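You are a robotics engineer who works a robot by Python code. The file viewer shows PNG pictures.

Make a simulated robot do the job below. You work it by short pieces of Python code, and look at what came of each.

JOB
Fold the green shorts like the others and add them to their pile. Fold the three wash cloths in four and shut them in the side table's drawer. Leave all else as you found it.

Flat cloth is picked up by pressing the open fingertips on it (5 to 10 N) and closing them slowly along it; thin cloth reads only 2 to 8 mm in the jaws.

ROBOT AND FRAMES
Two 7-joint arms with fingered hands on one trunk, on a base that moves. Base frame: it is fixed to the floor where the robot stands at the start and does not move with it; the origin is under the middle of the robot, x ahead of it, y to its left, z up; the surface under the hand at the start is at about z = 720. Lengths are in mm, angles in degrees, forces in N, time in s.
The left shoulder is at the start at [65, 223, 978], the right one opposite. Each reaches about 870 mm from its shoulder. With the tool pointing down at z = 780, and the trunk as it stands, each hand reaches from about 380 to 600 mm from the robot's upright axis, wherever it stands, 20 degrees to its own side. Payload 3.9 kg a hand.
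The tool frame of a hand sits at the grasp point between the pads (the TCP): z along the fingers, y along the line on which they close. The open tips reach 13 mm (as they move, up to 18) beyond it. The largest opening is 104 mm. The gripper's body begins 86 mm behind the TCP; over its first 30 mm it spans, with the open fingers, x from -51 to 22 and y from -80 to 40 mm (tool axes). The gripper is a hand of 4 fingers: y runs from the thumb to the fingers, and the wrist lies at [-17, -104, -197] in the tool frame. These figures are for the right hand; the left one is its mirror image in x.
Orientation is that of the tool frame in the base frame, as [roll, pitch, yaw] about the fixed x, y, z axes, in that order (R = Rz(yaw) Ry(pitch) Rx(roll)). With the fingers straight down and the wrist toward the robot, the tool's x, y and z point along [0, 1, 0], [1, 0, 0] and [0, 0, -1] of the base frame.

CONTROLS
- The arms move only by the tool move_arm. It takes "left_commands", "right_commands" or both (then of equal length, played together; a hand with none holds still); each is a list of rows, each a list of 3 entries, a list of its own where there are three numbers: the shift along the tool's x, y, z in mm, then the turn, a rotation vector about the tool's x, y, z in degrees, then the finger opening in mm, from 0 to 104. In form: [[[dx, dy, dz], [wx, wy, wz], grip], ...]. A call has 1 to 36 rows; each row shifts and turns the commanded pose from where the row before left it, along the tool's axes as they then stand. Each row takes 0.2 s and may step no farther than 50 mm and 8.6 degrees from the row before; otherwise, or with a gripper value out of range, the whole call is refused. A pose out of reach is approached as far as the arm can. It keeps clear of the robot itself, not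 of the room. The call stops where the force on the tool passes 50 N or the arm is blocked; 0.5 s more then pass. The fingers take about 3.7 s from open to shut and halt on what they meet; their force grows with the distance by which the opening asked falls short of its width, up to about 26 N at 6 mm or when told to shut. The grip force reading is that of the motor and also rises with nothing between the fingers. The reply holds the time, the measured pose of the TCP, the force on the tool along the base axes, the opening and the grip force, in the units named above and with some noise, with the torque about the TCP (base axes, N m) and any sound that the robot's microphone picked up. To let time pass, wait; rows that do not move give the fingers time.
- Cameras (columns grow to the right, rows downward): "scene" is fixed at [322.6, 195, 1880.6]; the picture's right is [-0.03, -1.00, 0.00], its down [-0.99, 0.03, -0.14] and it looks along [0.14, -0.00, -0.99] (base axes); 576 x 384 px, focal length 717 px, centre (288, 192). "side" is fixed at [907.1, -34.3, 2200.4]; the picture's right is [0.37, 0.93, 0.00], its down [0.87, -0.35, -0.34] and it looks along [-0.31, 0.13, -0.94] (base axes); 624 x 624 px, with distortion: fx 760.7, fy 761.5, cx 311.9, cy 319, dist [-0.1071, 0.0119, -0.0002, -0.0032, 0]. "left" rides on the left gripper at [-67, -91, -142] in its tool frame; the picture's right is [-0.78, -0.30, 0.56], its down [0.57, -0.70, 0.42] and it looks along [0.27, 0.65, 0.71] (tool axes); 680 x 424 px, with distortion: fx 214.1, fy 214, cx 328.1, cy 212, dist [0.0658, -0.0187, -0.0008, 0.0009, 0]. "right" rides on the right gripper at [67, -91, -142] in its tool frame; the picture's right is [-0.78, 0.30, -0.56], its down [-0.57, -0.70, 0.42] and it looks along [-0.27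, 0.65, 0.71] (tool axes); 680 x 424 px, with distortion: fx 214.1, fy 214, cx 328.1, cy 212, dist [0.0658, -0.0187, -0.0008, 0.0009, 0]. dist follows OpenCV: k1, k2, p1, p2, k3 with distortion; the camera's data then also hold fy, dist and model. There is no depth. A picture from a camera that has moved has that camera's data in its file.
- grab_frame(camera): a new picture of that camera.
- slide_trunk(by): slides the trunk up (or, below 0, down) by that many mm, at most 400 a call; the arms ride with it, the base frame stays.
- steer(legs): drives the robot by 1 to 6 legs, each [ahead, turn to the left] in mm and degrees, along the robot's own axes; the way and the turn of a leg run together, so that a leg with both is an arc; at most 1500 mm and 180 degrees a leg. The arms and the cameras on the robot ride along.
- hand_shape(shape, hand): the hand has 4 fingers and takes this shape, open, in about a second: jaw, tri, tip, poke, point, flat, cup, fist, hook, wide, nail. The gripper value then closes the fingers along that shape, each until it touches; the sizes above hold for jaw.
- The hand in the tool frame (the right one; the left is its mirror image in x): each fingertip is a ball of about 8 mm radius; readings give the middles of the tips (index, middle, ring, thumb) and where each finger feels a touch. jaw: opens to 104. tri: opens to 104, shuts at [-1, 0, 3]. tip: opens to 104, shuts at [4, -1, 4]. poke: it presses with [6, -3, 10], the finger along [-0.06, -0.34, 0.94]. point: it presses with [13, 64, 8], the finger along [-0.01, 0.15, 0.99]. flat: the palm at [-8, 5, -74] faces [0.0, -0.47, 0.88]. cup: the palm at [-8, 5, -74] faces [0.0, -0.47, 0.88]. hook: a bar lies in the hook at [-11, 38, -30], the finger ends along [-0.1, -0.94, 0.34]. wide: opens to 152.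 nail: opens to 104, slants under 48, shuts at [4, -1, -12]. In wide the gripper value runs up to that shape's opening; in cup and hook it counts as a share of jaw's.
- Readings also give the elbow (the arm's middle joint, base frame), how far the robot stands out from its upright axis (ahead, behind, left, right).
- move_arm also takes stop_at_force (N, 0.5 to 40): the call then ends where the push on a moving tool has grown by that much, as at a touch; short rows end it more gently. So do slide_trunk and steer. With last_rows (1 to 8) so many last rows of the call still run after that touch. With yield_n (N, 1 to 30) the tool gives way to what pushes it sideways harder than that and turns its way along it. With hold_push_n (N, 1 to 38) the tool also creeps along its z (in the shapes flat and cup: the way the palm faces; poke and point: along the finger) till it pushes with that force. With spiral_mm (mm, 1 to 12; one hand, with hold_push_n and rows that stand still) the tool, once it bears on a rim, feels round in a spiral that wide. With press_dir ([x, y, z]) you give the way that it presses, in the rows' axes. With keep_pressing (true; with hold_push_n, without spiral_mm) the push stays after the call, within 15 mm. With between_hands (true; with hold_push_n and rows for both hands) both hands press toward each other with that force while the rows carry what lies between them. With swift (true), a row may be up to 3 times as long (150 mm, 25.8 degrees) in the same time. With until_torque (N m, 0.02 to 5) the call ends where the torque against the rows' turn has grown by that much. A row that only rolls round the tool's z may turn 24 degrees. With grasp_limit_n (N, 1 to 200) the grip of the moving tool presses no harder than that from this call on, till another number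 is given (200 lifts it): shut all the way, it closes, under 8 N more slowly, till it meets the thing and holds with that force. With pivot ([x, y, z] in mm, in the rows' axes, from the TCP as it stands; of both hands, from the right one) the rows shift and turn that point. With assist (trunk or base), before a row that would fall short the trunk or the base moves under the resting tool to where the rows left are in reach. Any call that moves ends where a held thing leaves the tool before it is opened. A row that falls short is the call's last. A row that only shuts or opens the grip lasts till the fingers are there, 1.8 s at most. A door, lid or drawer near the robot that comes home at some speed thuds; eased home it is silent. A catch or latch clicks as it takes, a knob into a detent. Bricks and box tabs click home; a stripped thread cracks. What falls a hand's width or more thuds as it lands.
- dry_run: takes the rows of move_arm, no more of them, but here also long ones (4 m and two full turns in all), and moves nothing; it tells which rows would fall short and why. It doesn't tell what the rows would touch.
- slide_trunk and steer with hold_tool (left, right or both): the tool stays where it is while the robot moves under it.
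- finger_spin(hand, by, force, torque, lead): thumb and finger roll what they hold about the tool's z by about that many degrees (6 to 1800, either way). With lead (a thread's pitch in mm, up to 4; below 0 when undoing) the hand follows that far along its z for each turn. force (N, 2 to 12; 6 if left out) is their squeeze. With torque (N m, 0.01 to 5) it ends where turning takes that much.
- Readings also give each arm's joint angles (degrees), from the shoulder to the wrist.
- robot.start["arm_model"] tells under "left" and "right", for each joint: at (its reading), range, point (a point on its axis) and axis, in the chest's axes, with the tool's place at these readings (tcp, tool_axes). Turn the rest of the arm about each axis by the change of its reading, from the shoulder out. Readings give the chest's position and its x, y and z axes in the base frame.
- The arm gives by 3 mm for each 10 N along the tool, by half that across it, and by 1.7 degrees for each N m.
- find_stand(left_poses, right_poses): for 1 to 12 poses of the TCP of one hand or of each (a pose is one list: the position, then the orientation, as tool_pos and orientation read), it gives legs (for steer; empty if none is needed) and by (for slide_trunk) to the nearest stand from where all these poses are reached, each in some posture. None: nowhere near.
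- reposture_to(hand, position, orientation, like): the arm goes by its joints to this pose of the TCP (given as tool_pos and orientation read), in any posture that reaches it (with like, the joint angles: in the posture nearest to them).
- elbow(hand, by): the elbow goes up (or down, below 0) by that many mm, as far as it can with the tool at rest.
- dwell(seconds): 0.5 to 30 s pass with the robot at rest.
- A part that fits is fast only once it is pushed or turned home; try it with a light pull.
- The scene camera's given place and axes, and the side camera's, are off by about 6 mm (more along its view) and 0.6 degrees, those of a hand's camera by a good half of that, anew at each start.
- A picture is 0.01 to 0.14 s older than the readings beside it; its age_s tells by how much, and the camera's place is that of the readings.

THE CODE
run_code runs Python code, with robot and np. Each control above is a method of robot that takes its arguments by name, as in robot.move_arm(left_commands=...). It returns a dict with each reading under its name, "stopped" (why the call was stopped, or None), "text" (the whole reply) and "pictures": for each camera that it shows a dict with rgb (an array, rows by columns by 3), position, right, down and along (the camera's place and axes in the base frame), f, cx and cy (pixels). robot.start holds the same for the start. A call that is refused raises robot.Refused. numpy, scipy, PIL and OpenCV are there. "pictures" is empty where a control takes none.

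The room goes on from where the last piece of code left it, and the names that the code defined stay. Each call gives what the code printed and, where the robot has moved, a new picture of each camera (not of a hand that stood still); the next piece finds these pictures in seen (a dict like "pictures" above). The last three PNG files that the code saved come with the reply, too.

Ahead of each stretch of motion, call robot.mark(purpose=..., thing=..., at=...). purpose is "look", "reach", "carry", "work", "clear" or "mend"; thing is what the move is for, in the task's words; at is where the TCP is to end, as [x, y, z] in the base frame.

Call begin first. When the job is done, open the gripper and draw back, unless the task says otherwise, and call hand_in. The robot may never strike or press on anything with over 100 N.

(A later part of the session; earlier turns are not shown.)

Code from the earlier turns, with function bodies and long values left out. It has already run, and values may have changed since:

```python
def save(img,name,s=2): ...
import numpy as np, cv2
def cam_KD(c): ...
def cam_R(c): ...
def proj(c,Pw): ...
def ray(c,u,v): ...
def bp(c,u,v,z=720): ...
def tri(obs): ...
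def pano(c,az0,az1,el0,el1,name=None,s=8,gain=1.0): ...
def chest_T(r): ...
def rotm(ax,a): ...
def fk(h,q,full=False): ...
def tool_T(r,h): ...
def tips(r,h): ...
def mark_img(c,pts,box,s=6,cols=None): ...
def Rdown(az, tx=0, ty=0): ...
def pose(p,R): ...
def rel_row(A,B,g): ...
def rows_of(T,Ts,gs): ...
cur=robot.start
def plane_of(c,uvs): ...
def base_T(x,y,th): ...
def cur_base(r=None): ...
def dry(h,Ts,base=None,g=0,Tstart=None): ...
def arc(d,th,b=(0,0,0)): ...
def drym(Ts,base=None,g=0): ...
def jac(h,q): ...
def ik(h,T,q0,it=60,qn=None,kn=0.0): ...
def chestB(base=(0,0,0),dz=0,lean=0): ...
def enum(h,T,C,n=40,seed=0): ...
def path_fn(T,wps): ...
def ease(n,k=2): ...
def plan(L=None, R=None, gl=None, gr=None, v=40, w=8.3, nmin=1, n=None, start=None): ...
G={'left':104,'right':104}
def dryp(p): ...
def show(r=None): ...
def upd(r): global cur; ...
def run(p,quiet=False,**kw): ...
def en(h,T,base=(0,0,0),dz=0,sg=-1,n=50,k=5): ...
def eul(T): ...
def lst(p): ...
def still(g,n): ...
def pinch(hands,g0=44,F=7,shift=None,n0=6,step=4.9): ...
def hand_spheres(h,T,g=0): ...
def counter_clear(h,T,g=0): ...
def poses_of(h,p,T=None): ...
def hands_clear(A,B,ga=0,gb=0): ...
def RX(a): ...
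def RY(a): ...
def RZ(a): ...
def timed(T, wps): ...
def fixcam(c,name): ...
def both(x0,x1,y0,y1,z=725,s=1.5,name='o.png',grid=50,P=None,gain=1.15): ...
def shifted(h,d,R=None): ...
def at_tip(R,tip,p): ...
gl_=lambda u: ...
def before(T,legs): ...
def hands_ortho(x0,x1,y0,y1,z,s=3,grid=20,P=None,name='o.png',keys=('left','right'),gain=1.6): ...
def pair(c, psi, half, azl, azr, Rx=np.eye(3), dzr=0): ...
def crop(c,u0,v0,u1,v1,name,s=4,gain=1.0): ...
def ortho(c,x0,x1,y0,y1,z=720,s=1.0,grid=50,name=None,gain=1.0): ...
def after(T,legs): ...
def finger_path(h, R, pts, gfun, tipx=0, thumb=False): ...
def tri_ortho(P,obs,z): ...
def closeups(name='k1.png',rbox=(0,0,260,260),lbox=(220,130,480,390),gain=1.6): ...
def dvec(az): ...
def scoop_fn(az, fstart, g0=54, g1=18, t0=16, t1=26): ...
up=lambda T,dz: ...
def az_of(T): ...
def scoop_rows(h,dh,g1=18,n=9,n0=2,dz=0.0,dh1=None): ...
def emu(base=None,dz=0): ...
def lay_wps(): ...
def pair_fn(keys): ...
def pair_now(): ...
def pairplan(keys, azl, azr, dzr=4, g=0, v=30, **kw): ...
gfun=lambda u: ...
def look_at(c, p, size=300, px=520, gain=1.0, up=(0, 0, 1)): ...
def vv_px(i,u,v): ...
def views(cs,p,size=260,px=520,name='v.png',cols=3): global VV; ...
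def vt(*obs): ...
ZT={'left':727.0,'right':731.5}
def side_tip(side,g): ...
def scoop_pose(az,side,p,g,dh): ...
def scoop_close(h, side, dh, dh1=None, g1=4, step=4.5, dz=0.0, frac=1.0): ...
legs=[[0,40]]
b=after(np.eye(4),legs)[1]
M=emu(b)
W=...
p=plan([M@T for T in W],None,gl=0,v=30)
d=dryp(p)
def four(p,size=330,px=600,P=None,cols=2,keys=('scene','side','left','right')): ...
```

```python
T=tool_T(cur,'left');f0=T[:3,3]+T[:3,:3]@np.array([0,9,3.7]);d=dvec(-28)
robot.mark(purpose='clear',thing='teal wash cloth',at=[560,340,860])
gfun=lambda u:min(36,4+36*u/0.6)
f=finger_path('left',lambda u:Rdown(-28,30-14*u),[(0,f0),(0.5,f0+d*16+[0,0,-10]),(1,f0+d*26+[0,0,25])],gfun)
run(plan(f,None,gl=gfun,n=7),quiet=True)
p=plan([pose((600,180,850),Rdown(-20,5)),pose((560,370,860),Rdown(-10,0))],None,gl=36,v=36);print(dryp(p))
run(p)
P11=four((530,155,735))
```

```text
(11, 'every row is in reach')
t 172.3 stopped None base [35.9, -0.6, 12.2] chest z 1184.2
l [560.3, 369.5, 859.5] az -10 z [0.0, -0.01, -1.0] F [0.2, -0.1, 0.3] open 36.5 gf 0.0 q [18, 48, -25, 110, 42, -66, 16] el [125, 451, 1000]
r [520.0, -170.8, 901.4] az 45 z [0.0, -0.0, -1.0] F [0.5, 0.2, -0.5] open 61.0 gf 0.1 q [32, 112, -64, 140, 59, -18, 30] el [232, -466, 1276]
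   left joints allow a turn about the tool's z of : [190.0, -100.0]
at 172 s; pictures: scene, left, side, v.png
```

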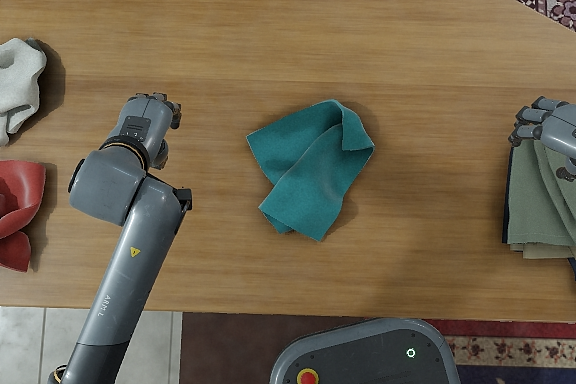

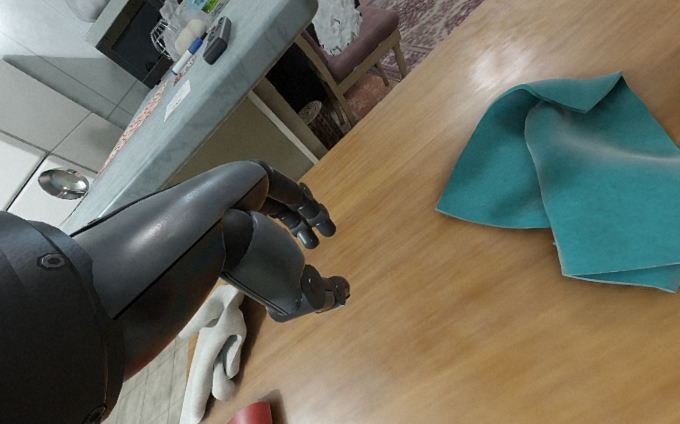

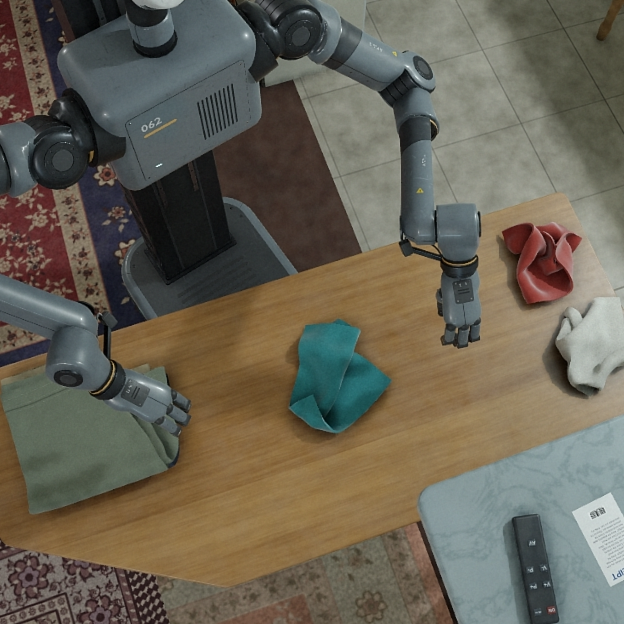

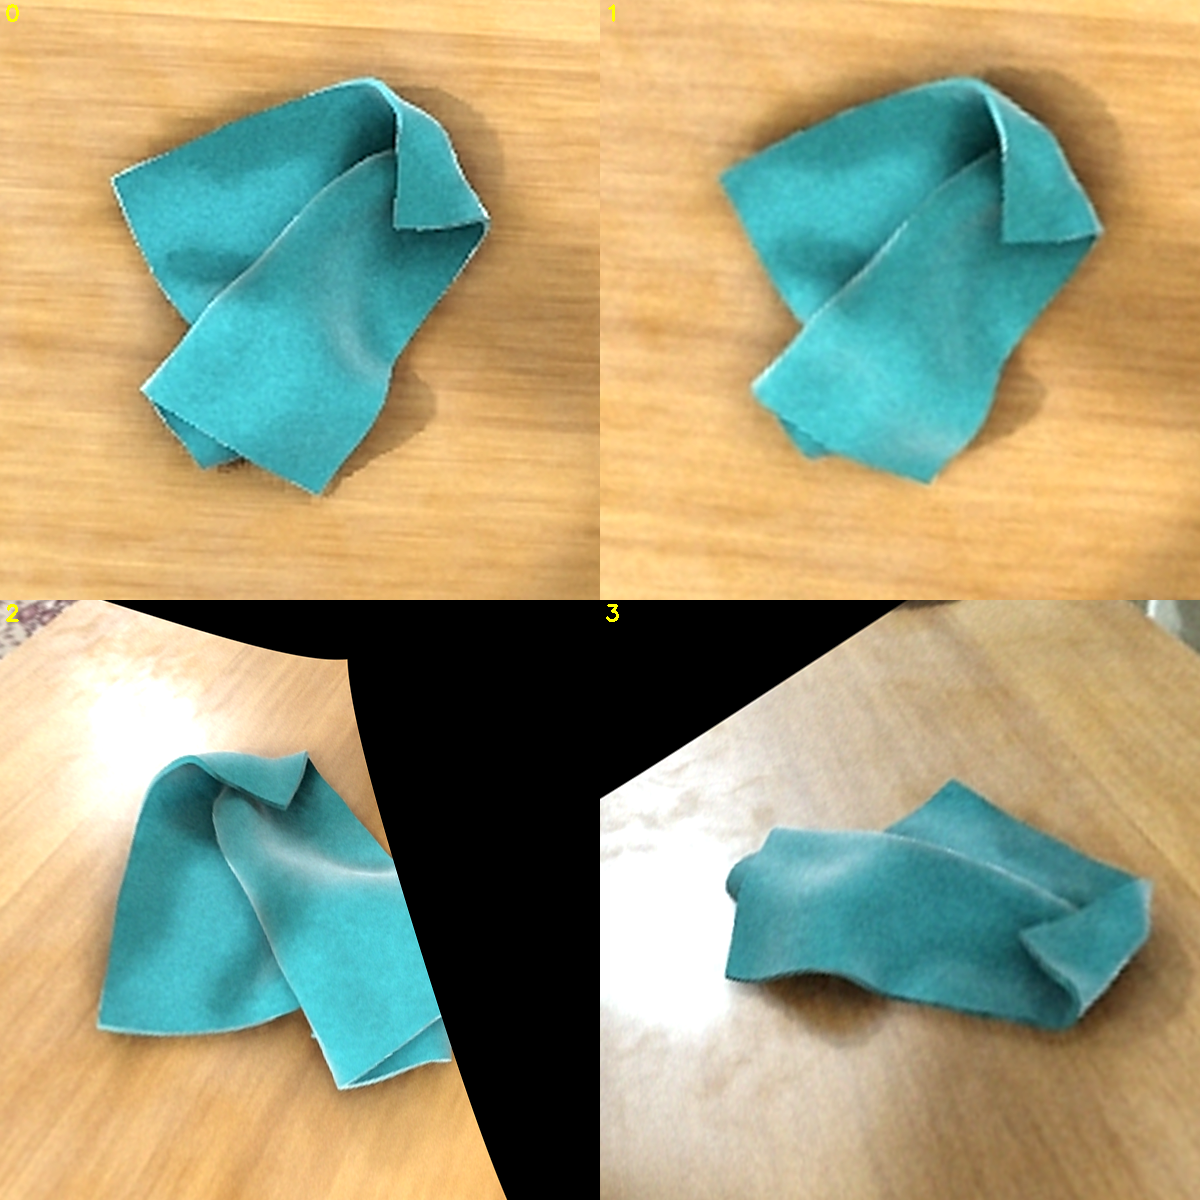

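```python
print('Q',vt((0,395,228),(1,1003,241),(2,287,807),(3,1022,932)))
print('farfold',vt((0,378,81),(1,975,80),(2,188,758),(3,1146,882)))
print('rightfold',vt((0,488,219),(1,1101,233),(2,306,751),(3,1076,1020)))
print('P',vt((0,113,179),(1,721,178),(2,99,1027),(3,953,780)))
print('R',vt((0,320,494),(1,932,484),(3,727,977)))
print('pleat',vt((0,143,389),(1,752,384),(2,341,1088),(3,773,828)))
for az in(-70,-55,-40):
    T=scoop_pose(az,'t',(572,95,750),30,8)
    print(az,dryp(plan(None,[pose((560,-30,850),Rdown(0)),up(T,50),T],gr=30)))
```

```text
Q (array([568.5,  99.6, 743.5]), array([3.4, 2.5, 6.7, 7.6]))
farfold (array([646.9, 106.2, 751.9]), array([ 7. , 11.2, 19.3,  4.2]))
rightfold (array([574.7,  46.2, 736.7]), array([4.7, 3.3, 1.9, 4.4]))
P (array([597.1, 257.3, 732.8]), array([1.5, 3.3, 6.2, 6.8]))
R (array([425.2, 140.4, 724.7]), array([3.4, 4.4, 4.6]))
pleat (array([477.7, 240.4, 736.4]), array([2.4, 2.7, 5.5, 2. ]))
-70 (17, 'every row is in reach')
-55 (15, 'every row is in reach')
-40 (14, 'every row is in reach')
at 172 s; pictures: scene, side
```

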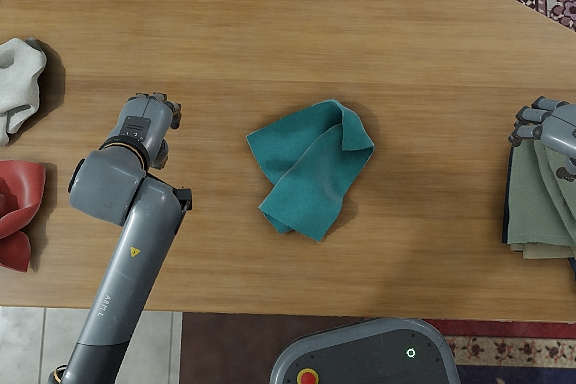

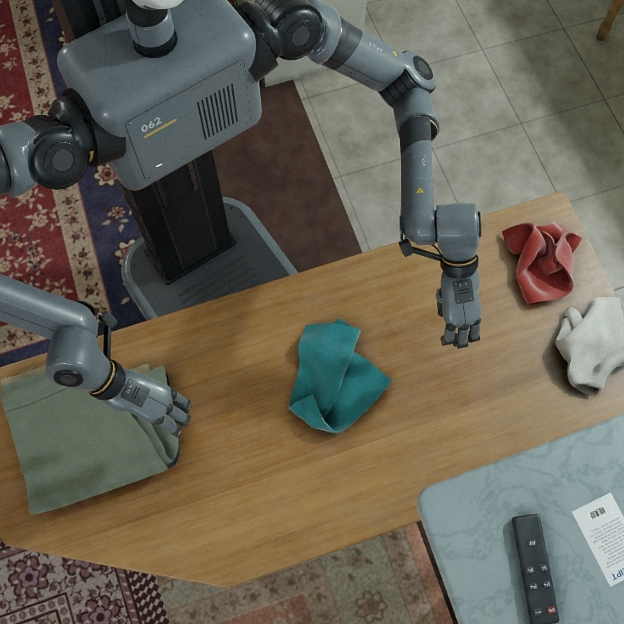

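```python
TQ=scoop_pose(-72,'t',(583,116,744),30,12)
p=plan(None,[pose((560,-30,850),Rdown(-10)),up(TQ,50),up(TQ,8)],gr=30,v=30);d=dryp(p)
print(d,min(hands_clear(tool_T(cur,'left'),T,36,30) for T in poses_of('right',p)))
if 'every' in d[1]:
    robot.mark(purpose='reach',thing='teal wash cloth, corner',at=lst(TQ[:3,3]))
    run(p)
    P11=four((585,95,745),size=160,px=700,keys=('left','right'))
```

```text
(17, 'every row is in reach') 30.065202977305447
t 176.8 stopped None base [35.9, -0.6, 12.2] chest z 1184.8
l [560.6, 370.3, 858.8] az -10 z [0.0, -0.01, -1.0] F [0.1, -0.1, 0.4] open 36.5 gf 0.0 q [18, 48, -25, 110, 42, -66, 16] el [125, 451, 1000]
r [590.1, 96.1, 761.6] az -72 z [0.09, -0.27, -0.96] F [0.3, -0.5, -1.6] open 28.6 gf 0.0 q [68, 1, -96, 53, 57, -110, 156] el [399, -71, 1066]
   right joints allow a turn about the tool's z of : [10.0, -150.0]
at 177 s; pictures: scene, right, side, v.png
```

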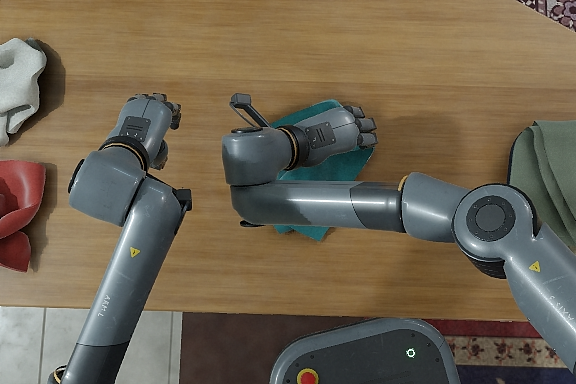

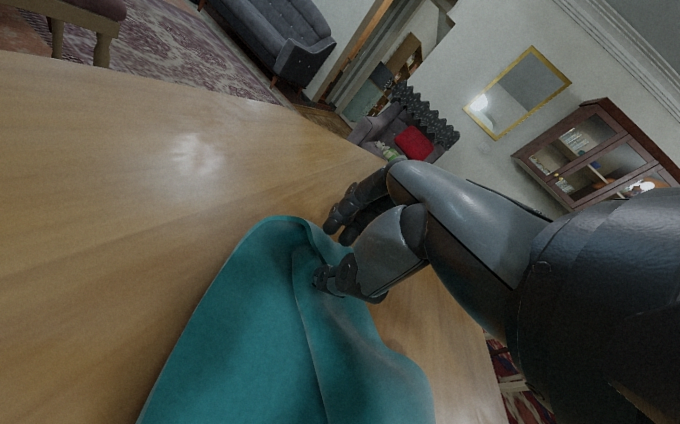

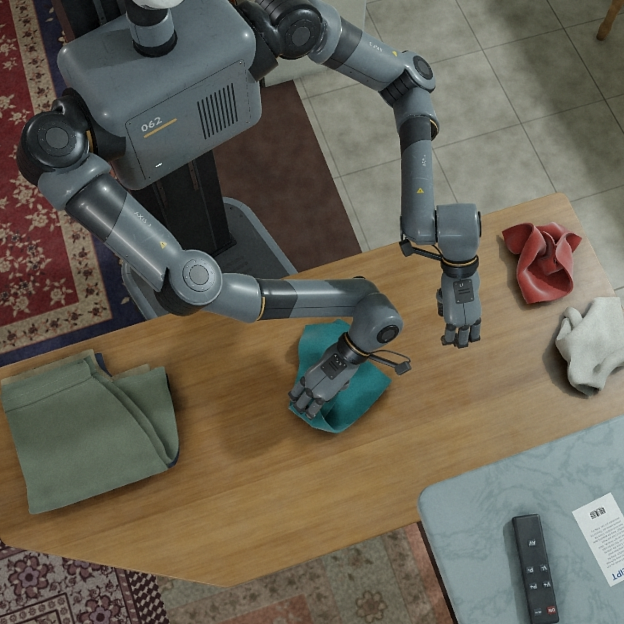

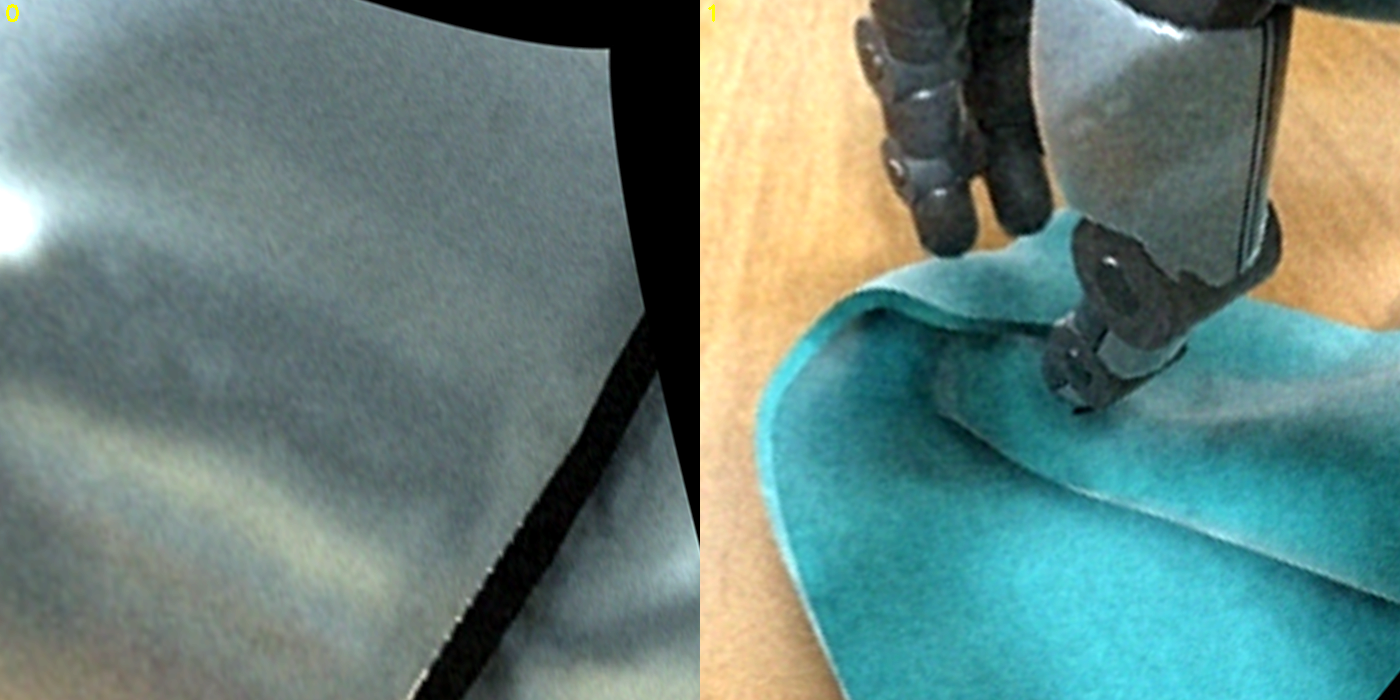

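```python
robot.mark(purpose='work',thing='teal wash cloth, pinch the corner',at=[594,82,752])
run(plan(None,[up(TQ,-2)],gr=30,n=2),quiet=True);print(cur['right_wrist_force'],tips(cur,'right'))
r=run({'right_commands':scoop_close('right','t',12,8,frac=0.85)},quiet=True)
print(cur['right_opening'],cur['right_wrist_force'])
run(plan(None,[shifted('right',[6,-8,28],Rdown(-60,-12))],gr=0,v=14))
P11=four((590,85,765),size=160,px=700,keys=('side','right'))
```

```text
[0.1, -0.2, -0.4] [[606.   75.9 753.6]
 [587.   68.9 754.1]
 [567.   61.9 758.2]
 [583.  115.3 742.4]]
0.0 [-0.1, -0.5, -1.5]
t 181.5 stopped None base [35.9, -0.6, 12.2] chest z 1184.7
l [560.6, 370.2, 858.8] az -10 z [0.0, -0.01, -1.0] F [0.1, 0.1, 0.2] open 36.5 gf 0.0 q [18, 48, -25, 110, 42, -66, 16] el [125, 451, 1000]
r [597.9, 79.1, 777.7] az -60 z [0.11, -0.17, -0.98] F [0.5, 0.2, -1.3] open 0.0 gf 8.7 q [88, 13, -116, 79, 76, -91, 161] el [442, -95, 1164]
   right joints allow a turn about the tool's z of : [50.0, -230.0]
at 182 s; pictures: scene, right, side, v.png
```

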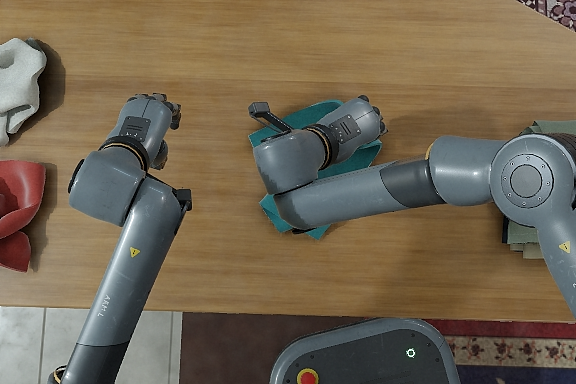

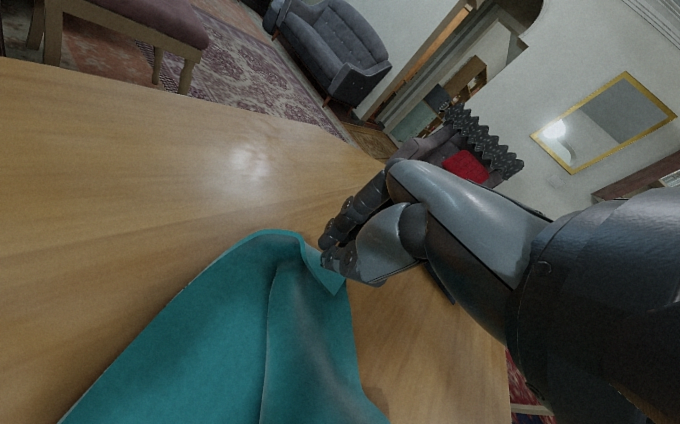

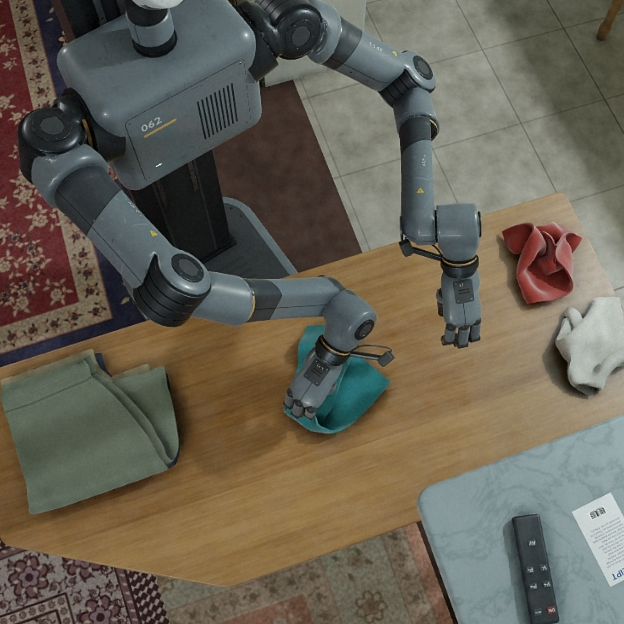

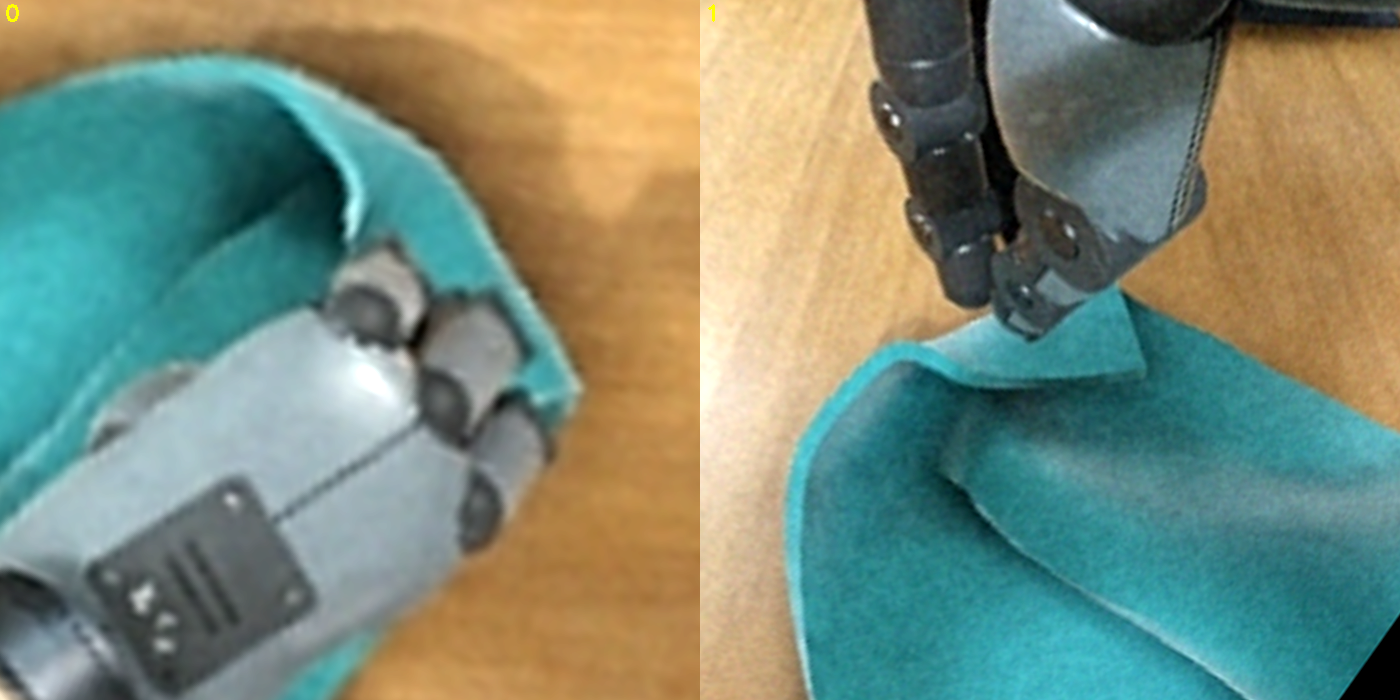

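```python
c,u,v=vv_px(1,445,373);print('Q',bp(c,u,v,742),bp(c,u,v,748))
c,u,v=vv_px(1,290,382);print('edge',bp(c,u,v,742),bp(c,u,v,748))
c,u,v=vv_px(1,418,288);print('fold',bp(c,u,v,737),bp(c,u,v,742))
c,u,v=vv_px(0,578,390);print('fold side',bp(c,u,v,737))
c,u,v=vv_px(0,352,235);print('edge side',bp(c,u,v,742))
c,u,v=vv_px(0,440,160);print('foldline side',bp(c,u,v,737))
print(tri([vv_px(1,418,288),vv_px(0,578,390)]))
```

```text
Q [564.7  72.1 742. ] [565.9  77.5 748. ]
edge [605.   73.6 742. ] [604.7  79.  748. ]
fold [567.6  32.9 737. ] [568.5  38.6 742. ]
fold side [575.5  34.1 737. ]
edge side [612.3  86.5 742. ]
foldline side [629.3  66.5 737. ]
(array([571.5,  34. , 737. ]), [3.852263688090278, 3.852263688090564])
at 182 s; pictures: none, as the robot has not moved
```

```python
azq=-60;dq=dvec(azq);s0=np.array([571,97,742.])
W=[scoop_pose(azq,'t',s0+[0,0,18],40,10),scoop_pose(azq,'t',s0,40,12),scoop_pose(azq,'t',s0+dq*30+[0,0,-2],40,10),scoop_pose(azq,'t',s0+dq*58+[0,0,-5],40,6)]
p=plan(None,W,gr=40,v=11);d=dryp(p);print(d)
if 'every' in d[1]:
    robot.mark(purpose='mend',thing='teal wash cloth, corner',at=lst(W[-1][:3,3]))
    run(p)
    P11=four((600,45,745),size=160,px=700,keys=('side','right'))
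```

```text
(13, 'every row is in reach')
t 185.1 stopped None base [35.9, -0.6, 12.2] chest z 1183.7
l [560.6, 370.2, 858.8] az -10 z [0.0, -0.01, -1.0] F [0.1, -0.1, 0.3] open 36.5 gf 0.1 q [18, 48, -25, 110, 42, -66, 16] el [125, 451, 999]
r [614.0, 21.1, 743.4] az -60 z [0.06, -0.11, -0.99] F [0.5, -0.2, -0.9] open 39.8 gf 0.1 q [82, 23, -116, 83, 69, -85, 159] el [454, -150, 1148]
   right joints allow a turn about the tool's z of : [30.0, -220.0]
at 186 s; pictures: scene, right, side, v.png
```

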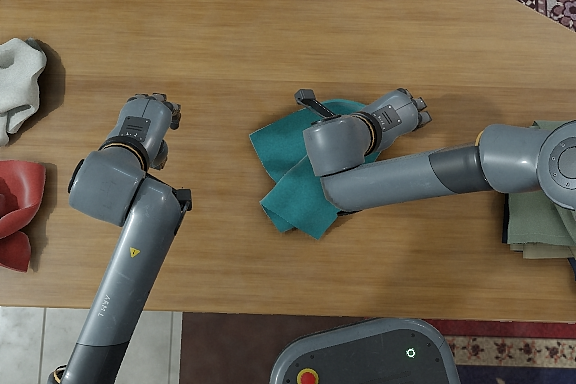

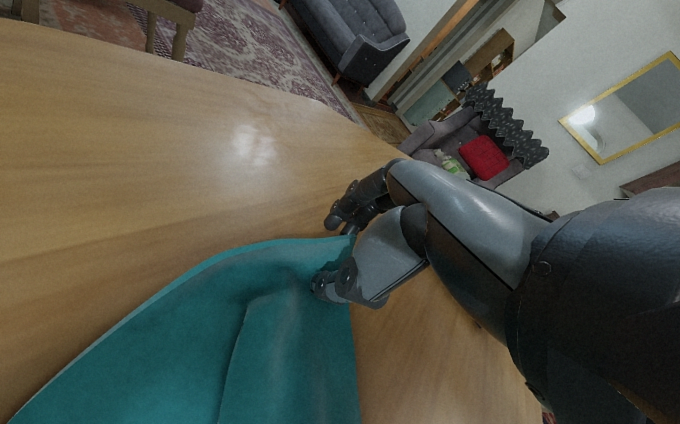

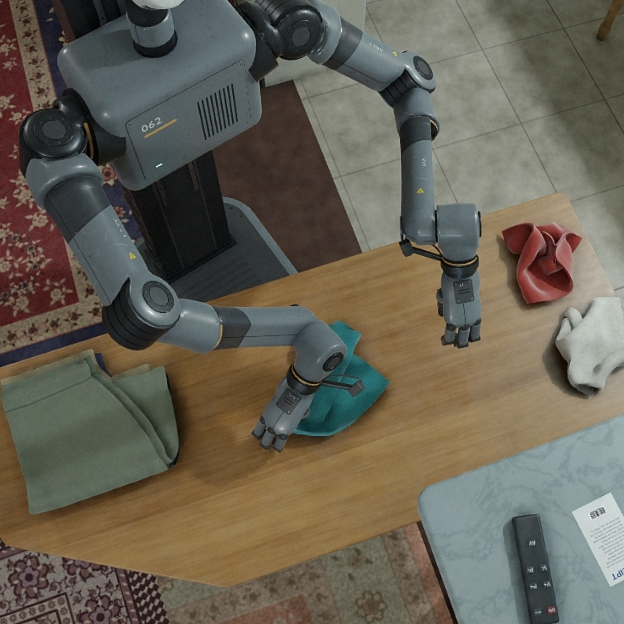

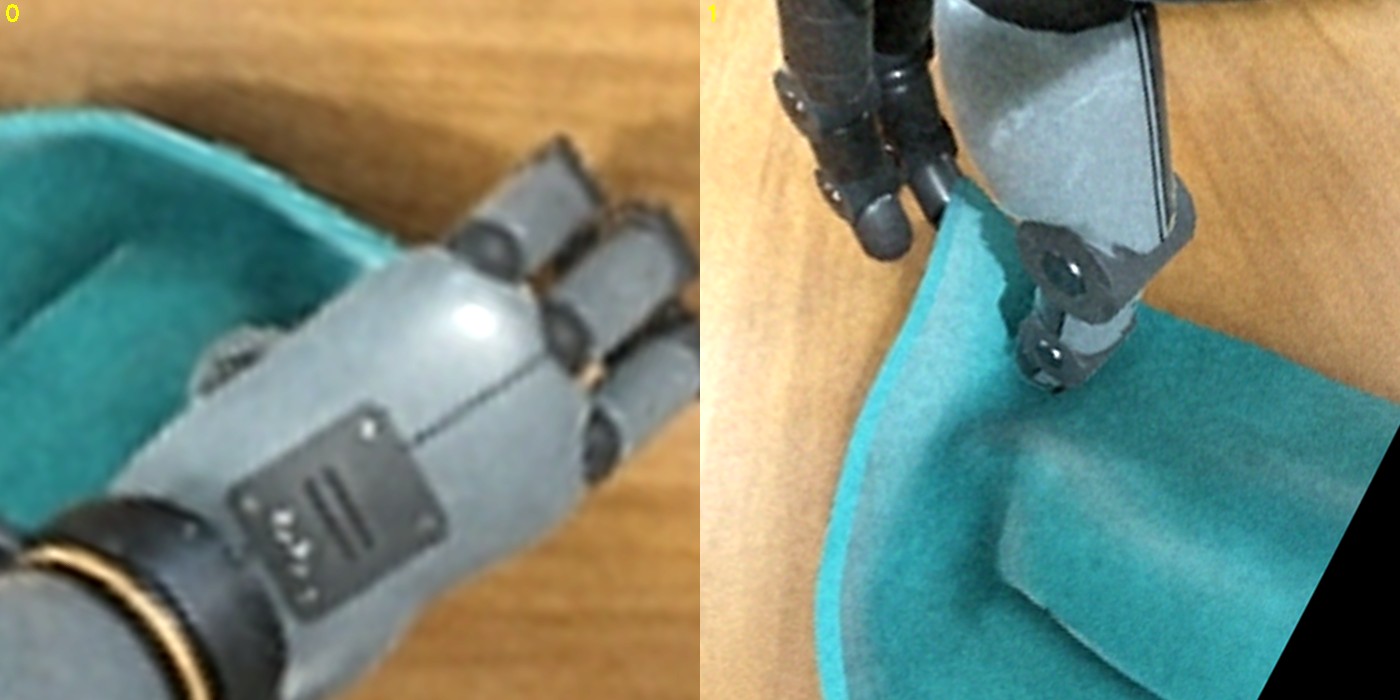

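```python
T=tool_T(cur,'right');Te=pose(T[:3,3]+T[:3,:3]@np.array([-3,-5,0])+[0,0,-3],Rdown(-45,-2))
gfun=lambda u:max(0,40-46*u) if 40-46*u>=12 else 0
run(plan(None,[Te],gr=gfun,n=9),quiet=True);run({'right_commands':still(0,2)},quiet=True)
print(cur['right_opening'],cur['right_grip_force'],cur['right_fingertips'])
if cur['right_opening']>1:
    robot.mark(purpose='reach',thing='teal wash cloth, second corner',at=[595,243,770])
    TP=scoop_pose(30,'f',(612,250,770),30,5)
    fr_=timed(tool_T(cur,'right'),[(0.6,pose((620,15,752),Rdown(-5,0))),(1,pose((620,15,752),Rdown(5,0)))])
    fl=timed(tool_T(cur,'left'),[(0.5,pose((580,310,830),Rdown(10,2))),(1,TP)])
    p=plan(fl,fr_,gl=30,gr=0,v=25);d=dryp(p)
    hc=min(hands_clear(a,b,30,0) for a,b in zip(poses_of('left',p),poses_of('right',p)));print(d,hc)
    if 'every' in d[1] and hc>10: run(p)
P11=four((590,150,740),size=330,px=600)
```

```text
0.0 26.7 [[6.7, 2.6, 3.6], [-11.8, 0.9, 4.5], [-30.0, -0.2, -0.6], [-0.2, -9.1, 2.6]]
at 189 s; pictures: scene, right, side, v.png
```

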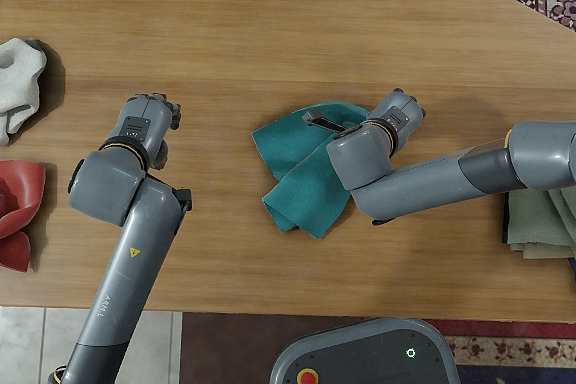

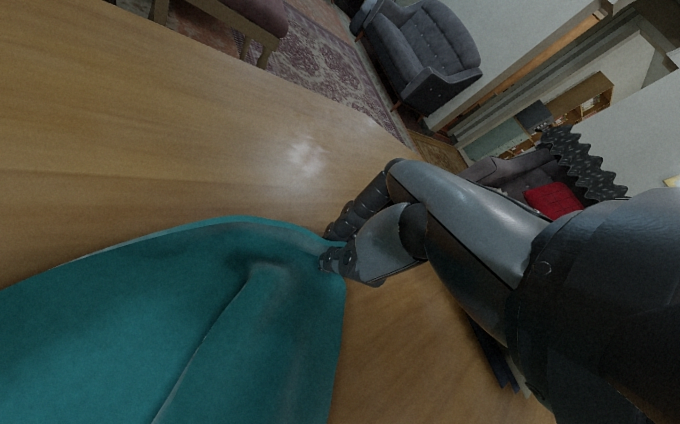

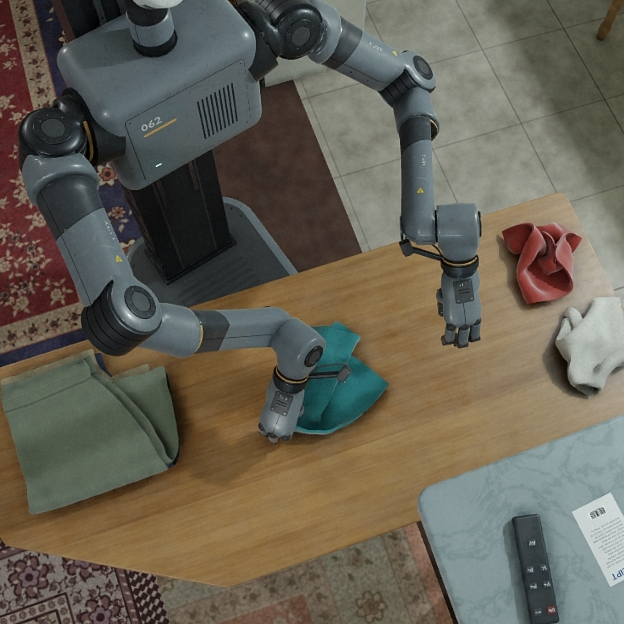

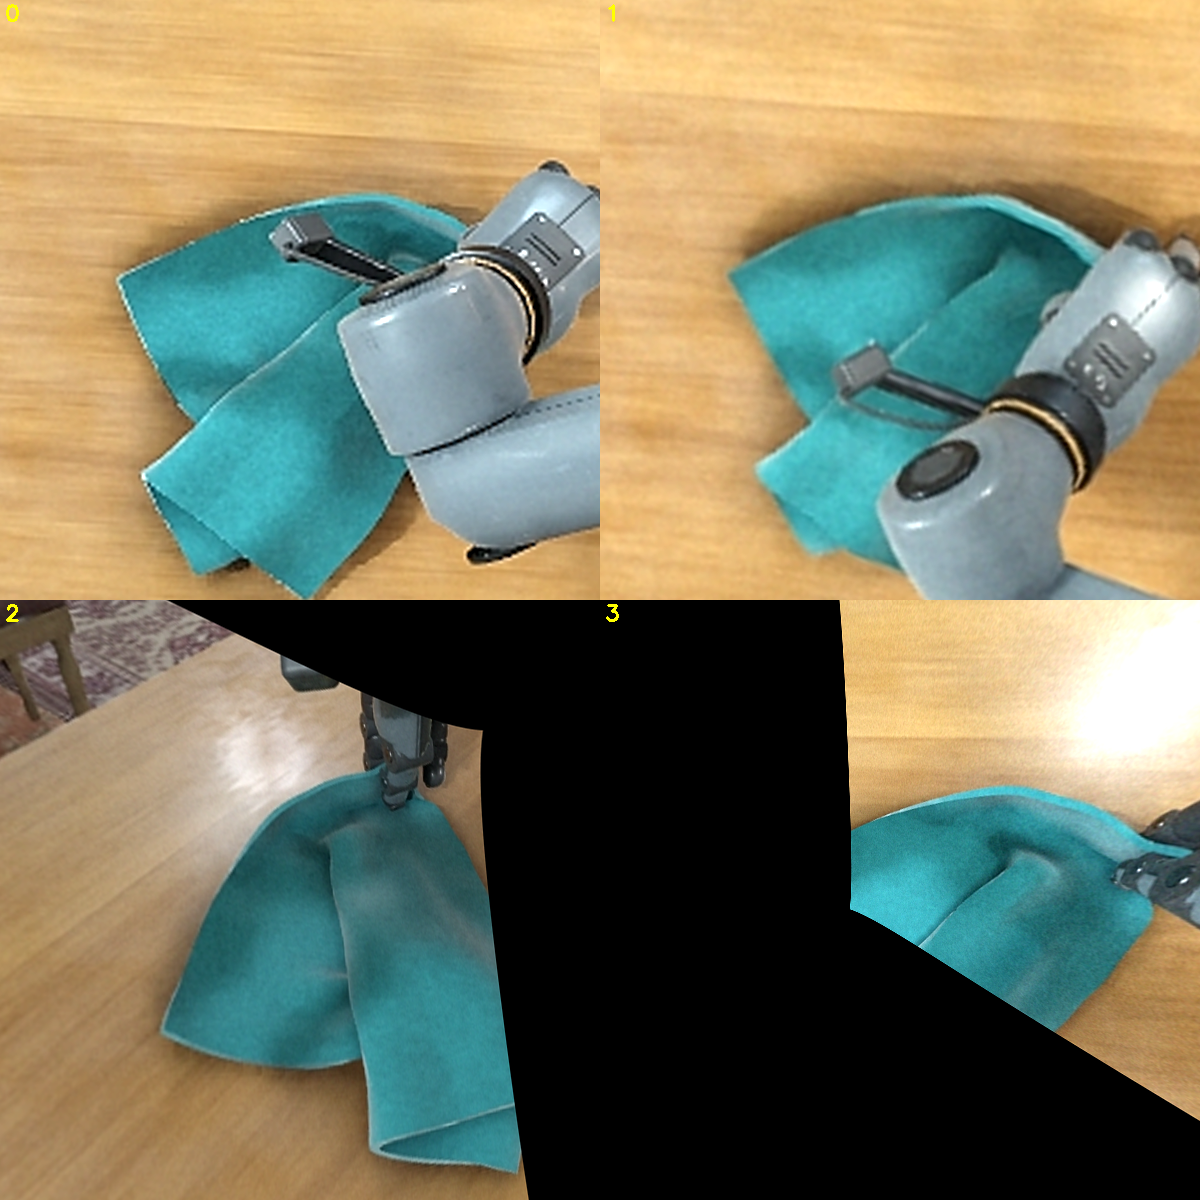

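```python
print('P',vt((0,117,277),(1,728,272),(2,161,1031)))
robot.mark(purpose='reach',thing='teal wash cloth, second corner',at=[595,236,775])
TP=scoop_pose(28,'f',(614,244,768),30,5)
fr_=timed(tool_T(cur,'right'),[(0.7,pose((612,22,750),Rdown(0,0))),(1,pose((612,20,752),Rdown(10,0)))])
fl=timed(tool_T(cur,'left'),[(0.5,pose((580,310,830),Rdown(10,2))),(1,TP)])
p=plan(fl,fr_,gl=30,gr=0,v=25);d=dryp(p)
hc=min(hands_clear(a,b,30,0) for a,b in zip(poses_of('left',p),poses_of('right',p)));print(d,hc)
if 'every' in d[1] and hc>10:
    run(p)
    P11=four((595,235,735),size=160,px=700,keys=('left','right'))
```

```text
P (array([601.9, 249.5, 727.3]), array([3.4, 1.7, 2. ]))
(10, 'every row is in reach') 44.32473229206278
t 191.8 stopped None base [35.9, -0.6, 12.2] chest z 1185.0
l [593.9, 233.2, 773.4] az 28 z [-0.07, -0.03, -1.0] F [0.0, 0.2, 0.3] open 27.5 gf 0.1 q [26, 19, -43, 90, 1, -81, 64] el [195, 326, 941]
r [611.6, 19.4, 751.8] az 10 z [0.01, 0.0, -1.0] F [0.6, -0.1, -0.8] open 0.0 gf 25.9 q [81, 49, -124, 103, 18, -45, 124] el [448, -278, 1184]
   left joints allow a turn about the tool's z of : [140.0, -100.0]
   right joints allow a turn about the tool's z of : [40.0, -160.0]
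at 192 s; pictures: scene, right, left, side, v.png
```

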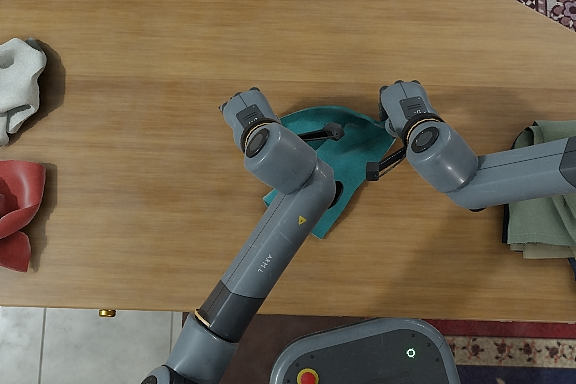

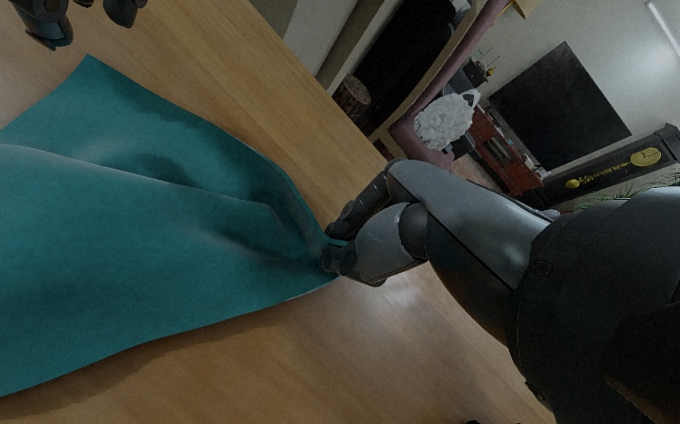

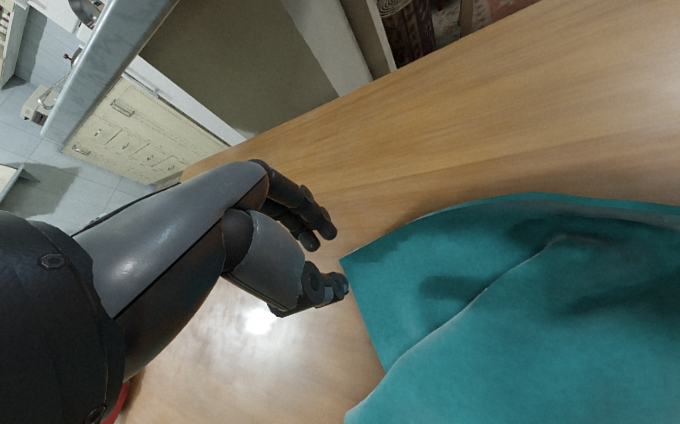

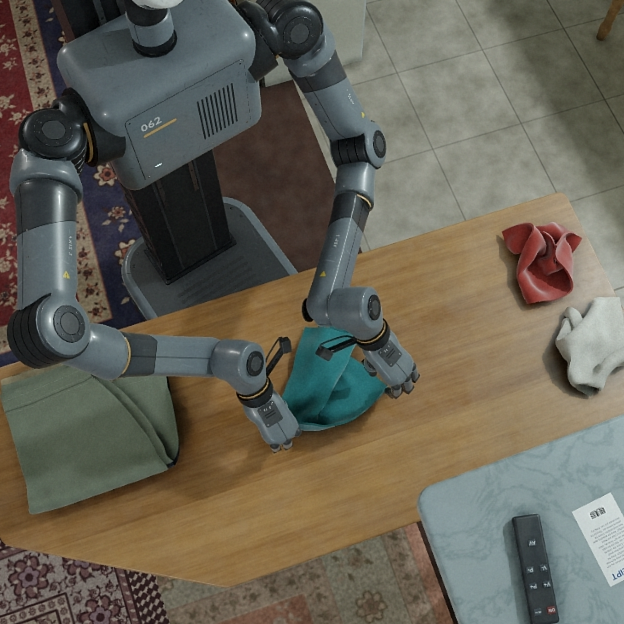

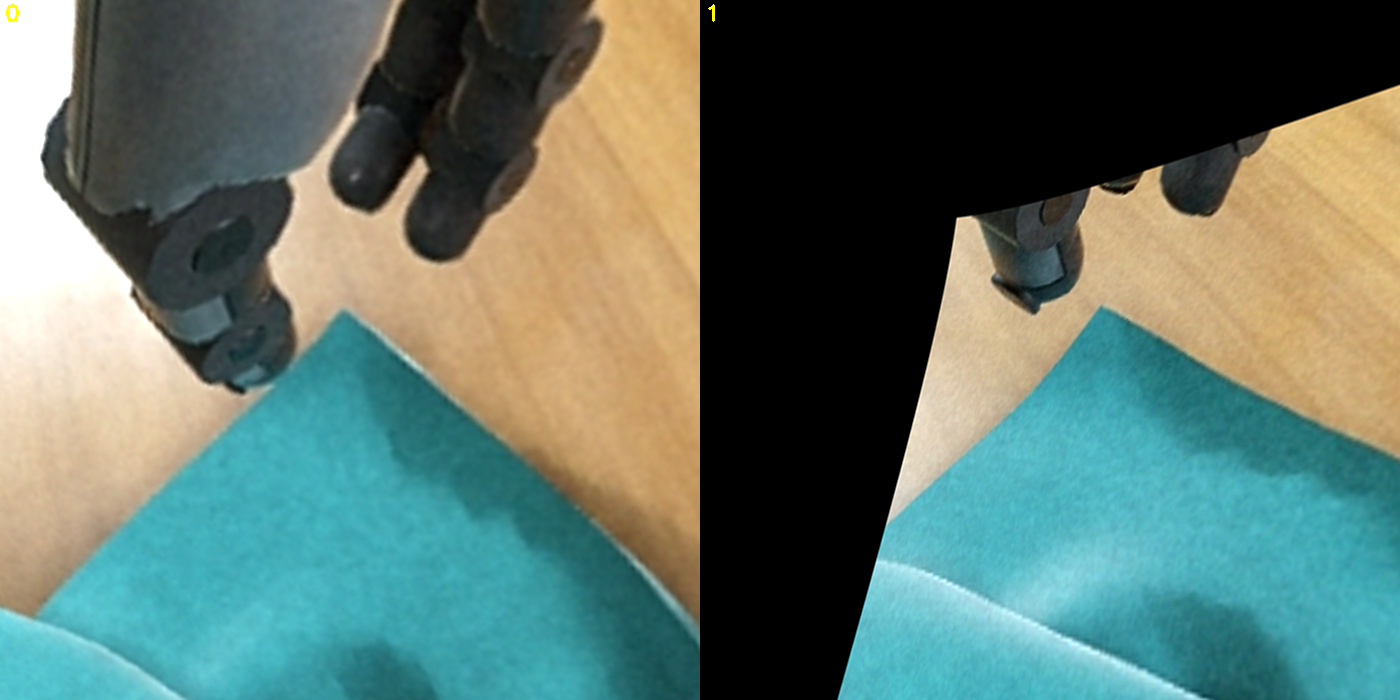

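```python
print(vt((0,343,310),(1,1102,306)))
c,u,v=vv_px(0,343,310);Pp=bp(c,u,v,726);c,u,v=vv_px(0,600,525);Pe=bp(c,u,v,728);print(Pp,Pe)
e=(Pe-Pp)[:2];e/=np.linalg.norm(e);azn=np.degrees(np.arctan2(e[1],e[0]))+90;print(azn)
azP=azn+8
fpos=np.r_[Pp[:2]+e*15+dvec(azn)[:2]*13,ZT['left']+3]
TP=scoop_pose(azP,'f',fpos,30,4)
def do_scoop(hs,dh=4,dh1=4,F=5,frac=1.0,g1=4):
    # hs: {hand: side}
    r=run({h+'_commands':still(G[h],5) for h in hs},hold_push_n=F,quiet=True)
    k=0
    while min(cur[h+'_wrist_force'][2] for h in hs)<F*0.5 and k<3:
        r=run({h+'_commands':still(G[h],3) for h in hs},hold_push_n=F,quiet=True);k+=1
    for h in hs: print(h,'pressed',cur[h+'_wrist_force'],tips(cur,h)[[0,1,3],2],r.get(h+'_touch'))
    r=run({h+'_commands':scoop_close(h,s,dh,dh1,frac=frac,g1=g1) for h,s in hs.items()},hold_push_n=F,quiet=True)
    for h in hs: print(h,'open',cur[h+'_opening'],'gf',cur[h+'_grip_force'],cur[h+'_tool_pos'])
robot.mark(purpose='work',thing='teal wash cloth, pinch the second corner',at=lst(TP[:3,3]))
run(plan([TP],None,gl=30,v=14),quiet=True)
do_scoop({'left':'f'})
P11=four((590,225,735),size=160,px=700,keys=('left','right'))
```

```text
(array([598. , 230.1, 752.7]), array([6.6, 6.6]))
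[599.5 251.  726. ] [630.2 178.8 728. ]
23.020155420361164
left pressed [-0.2, 0.5, 4.7] [724.8 725.8 730.3] [[-12.0, 23.4, 12.5], [13.9, 20.0, 13.4], None, None]
left open 8.0 gf 25.6 [588.0, 223.5, 730.4]
at 197 s; pictures: scene, left, side, v.png
```

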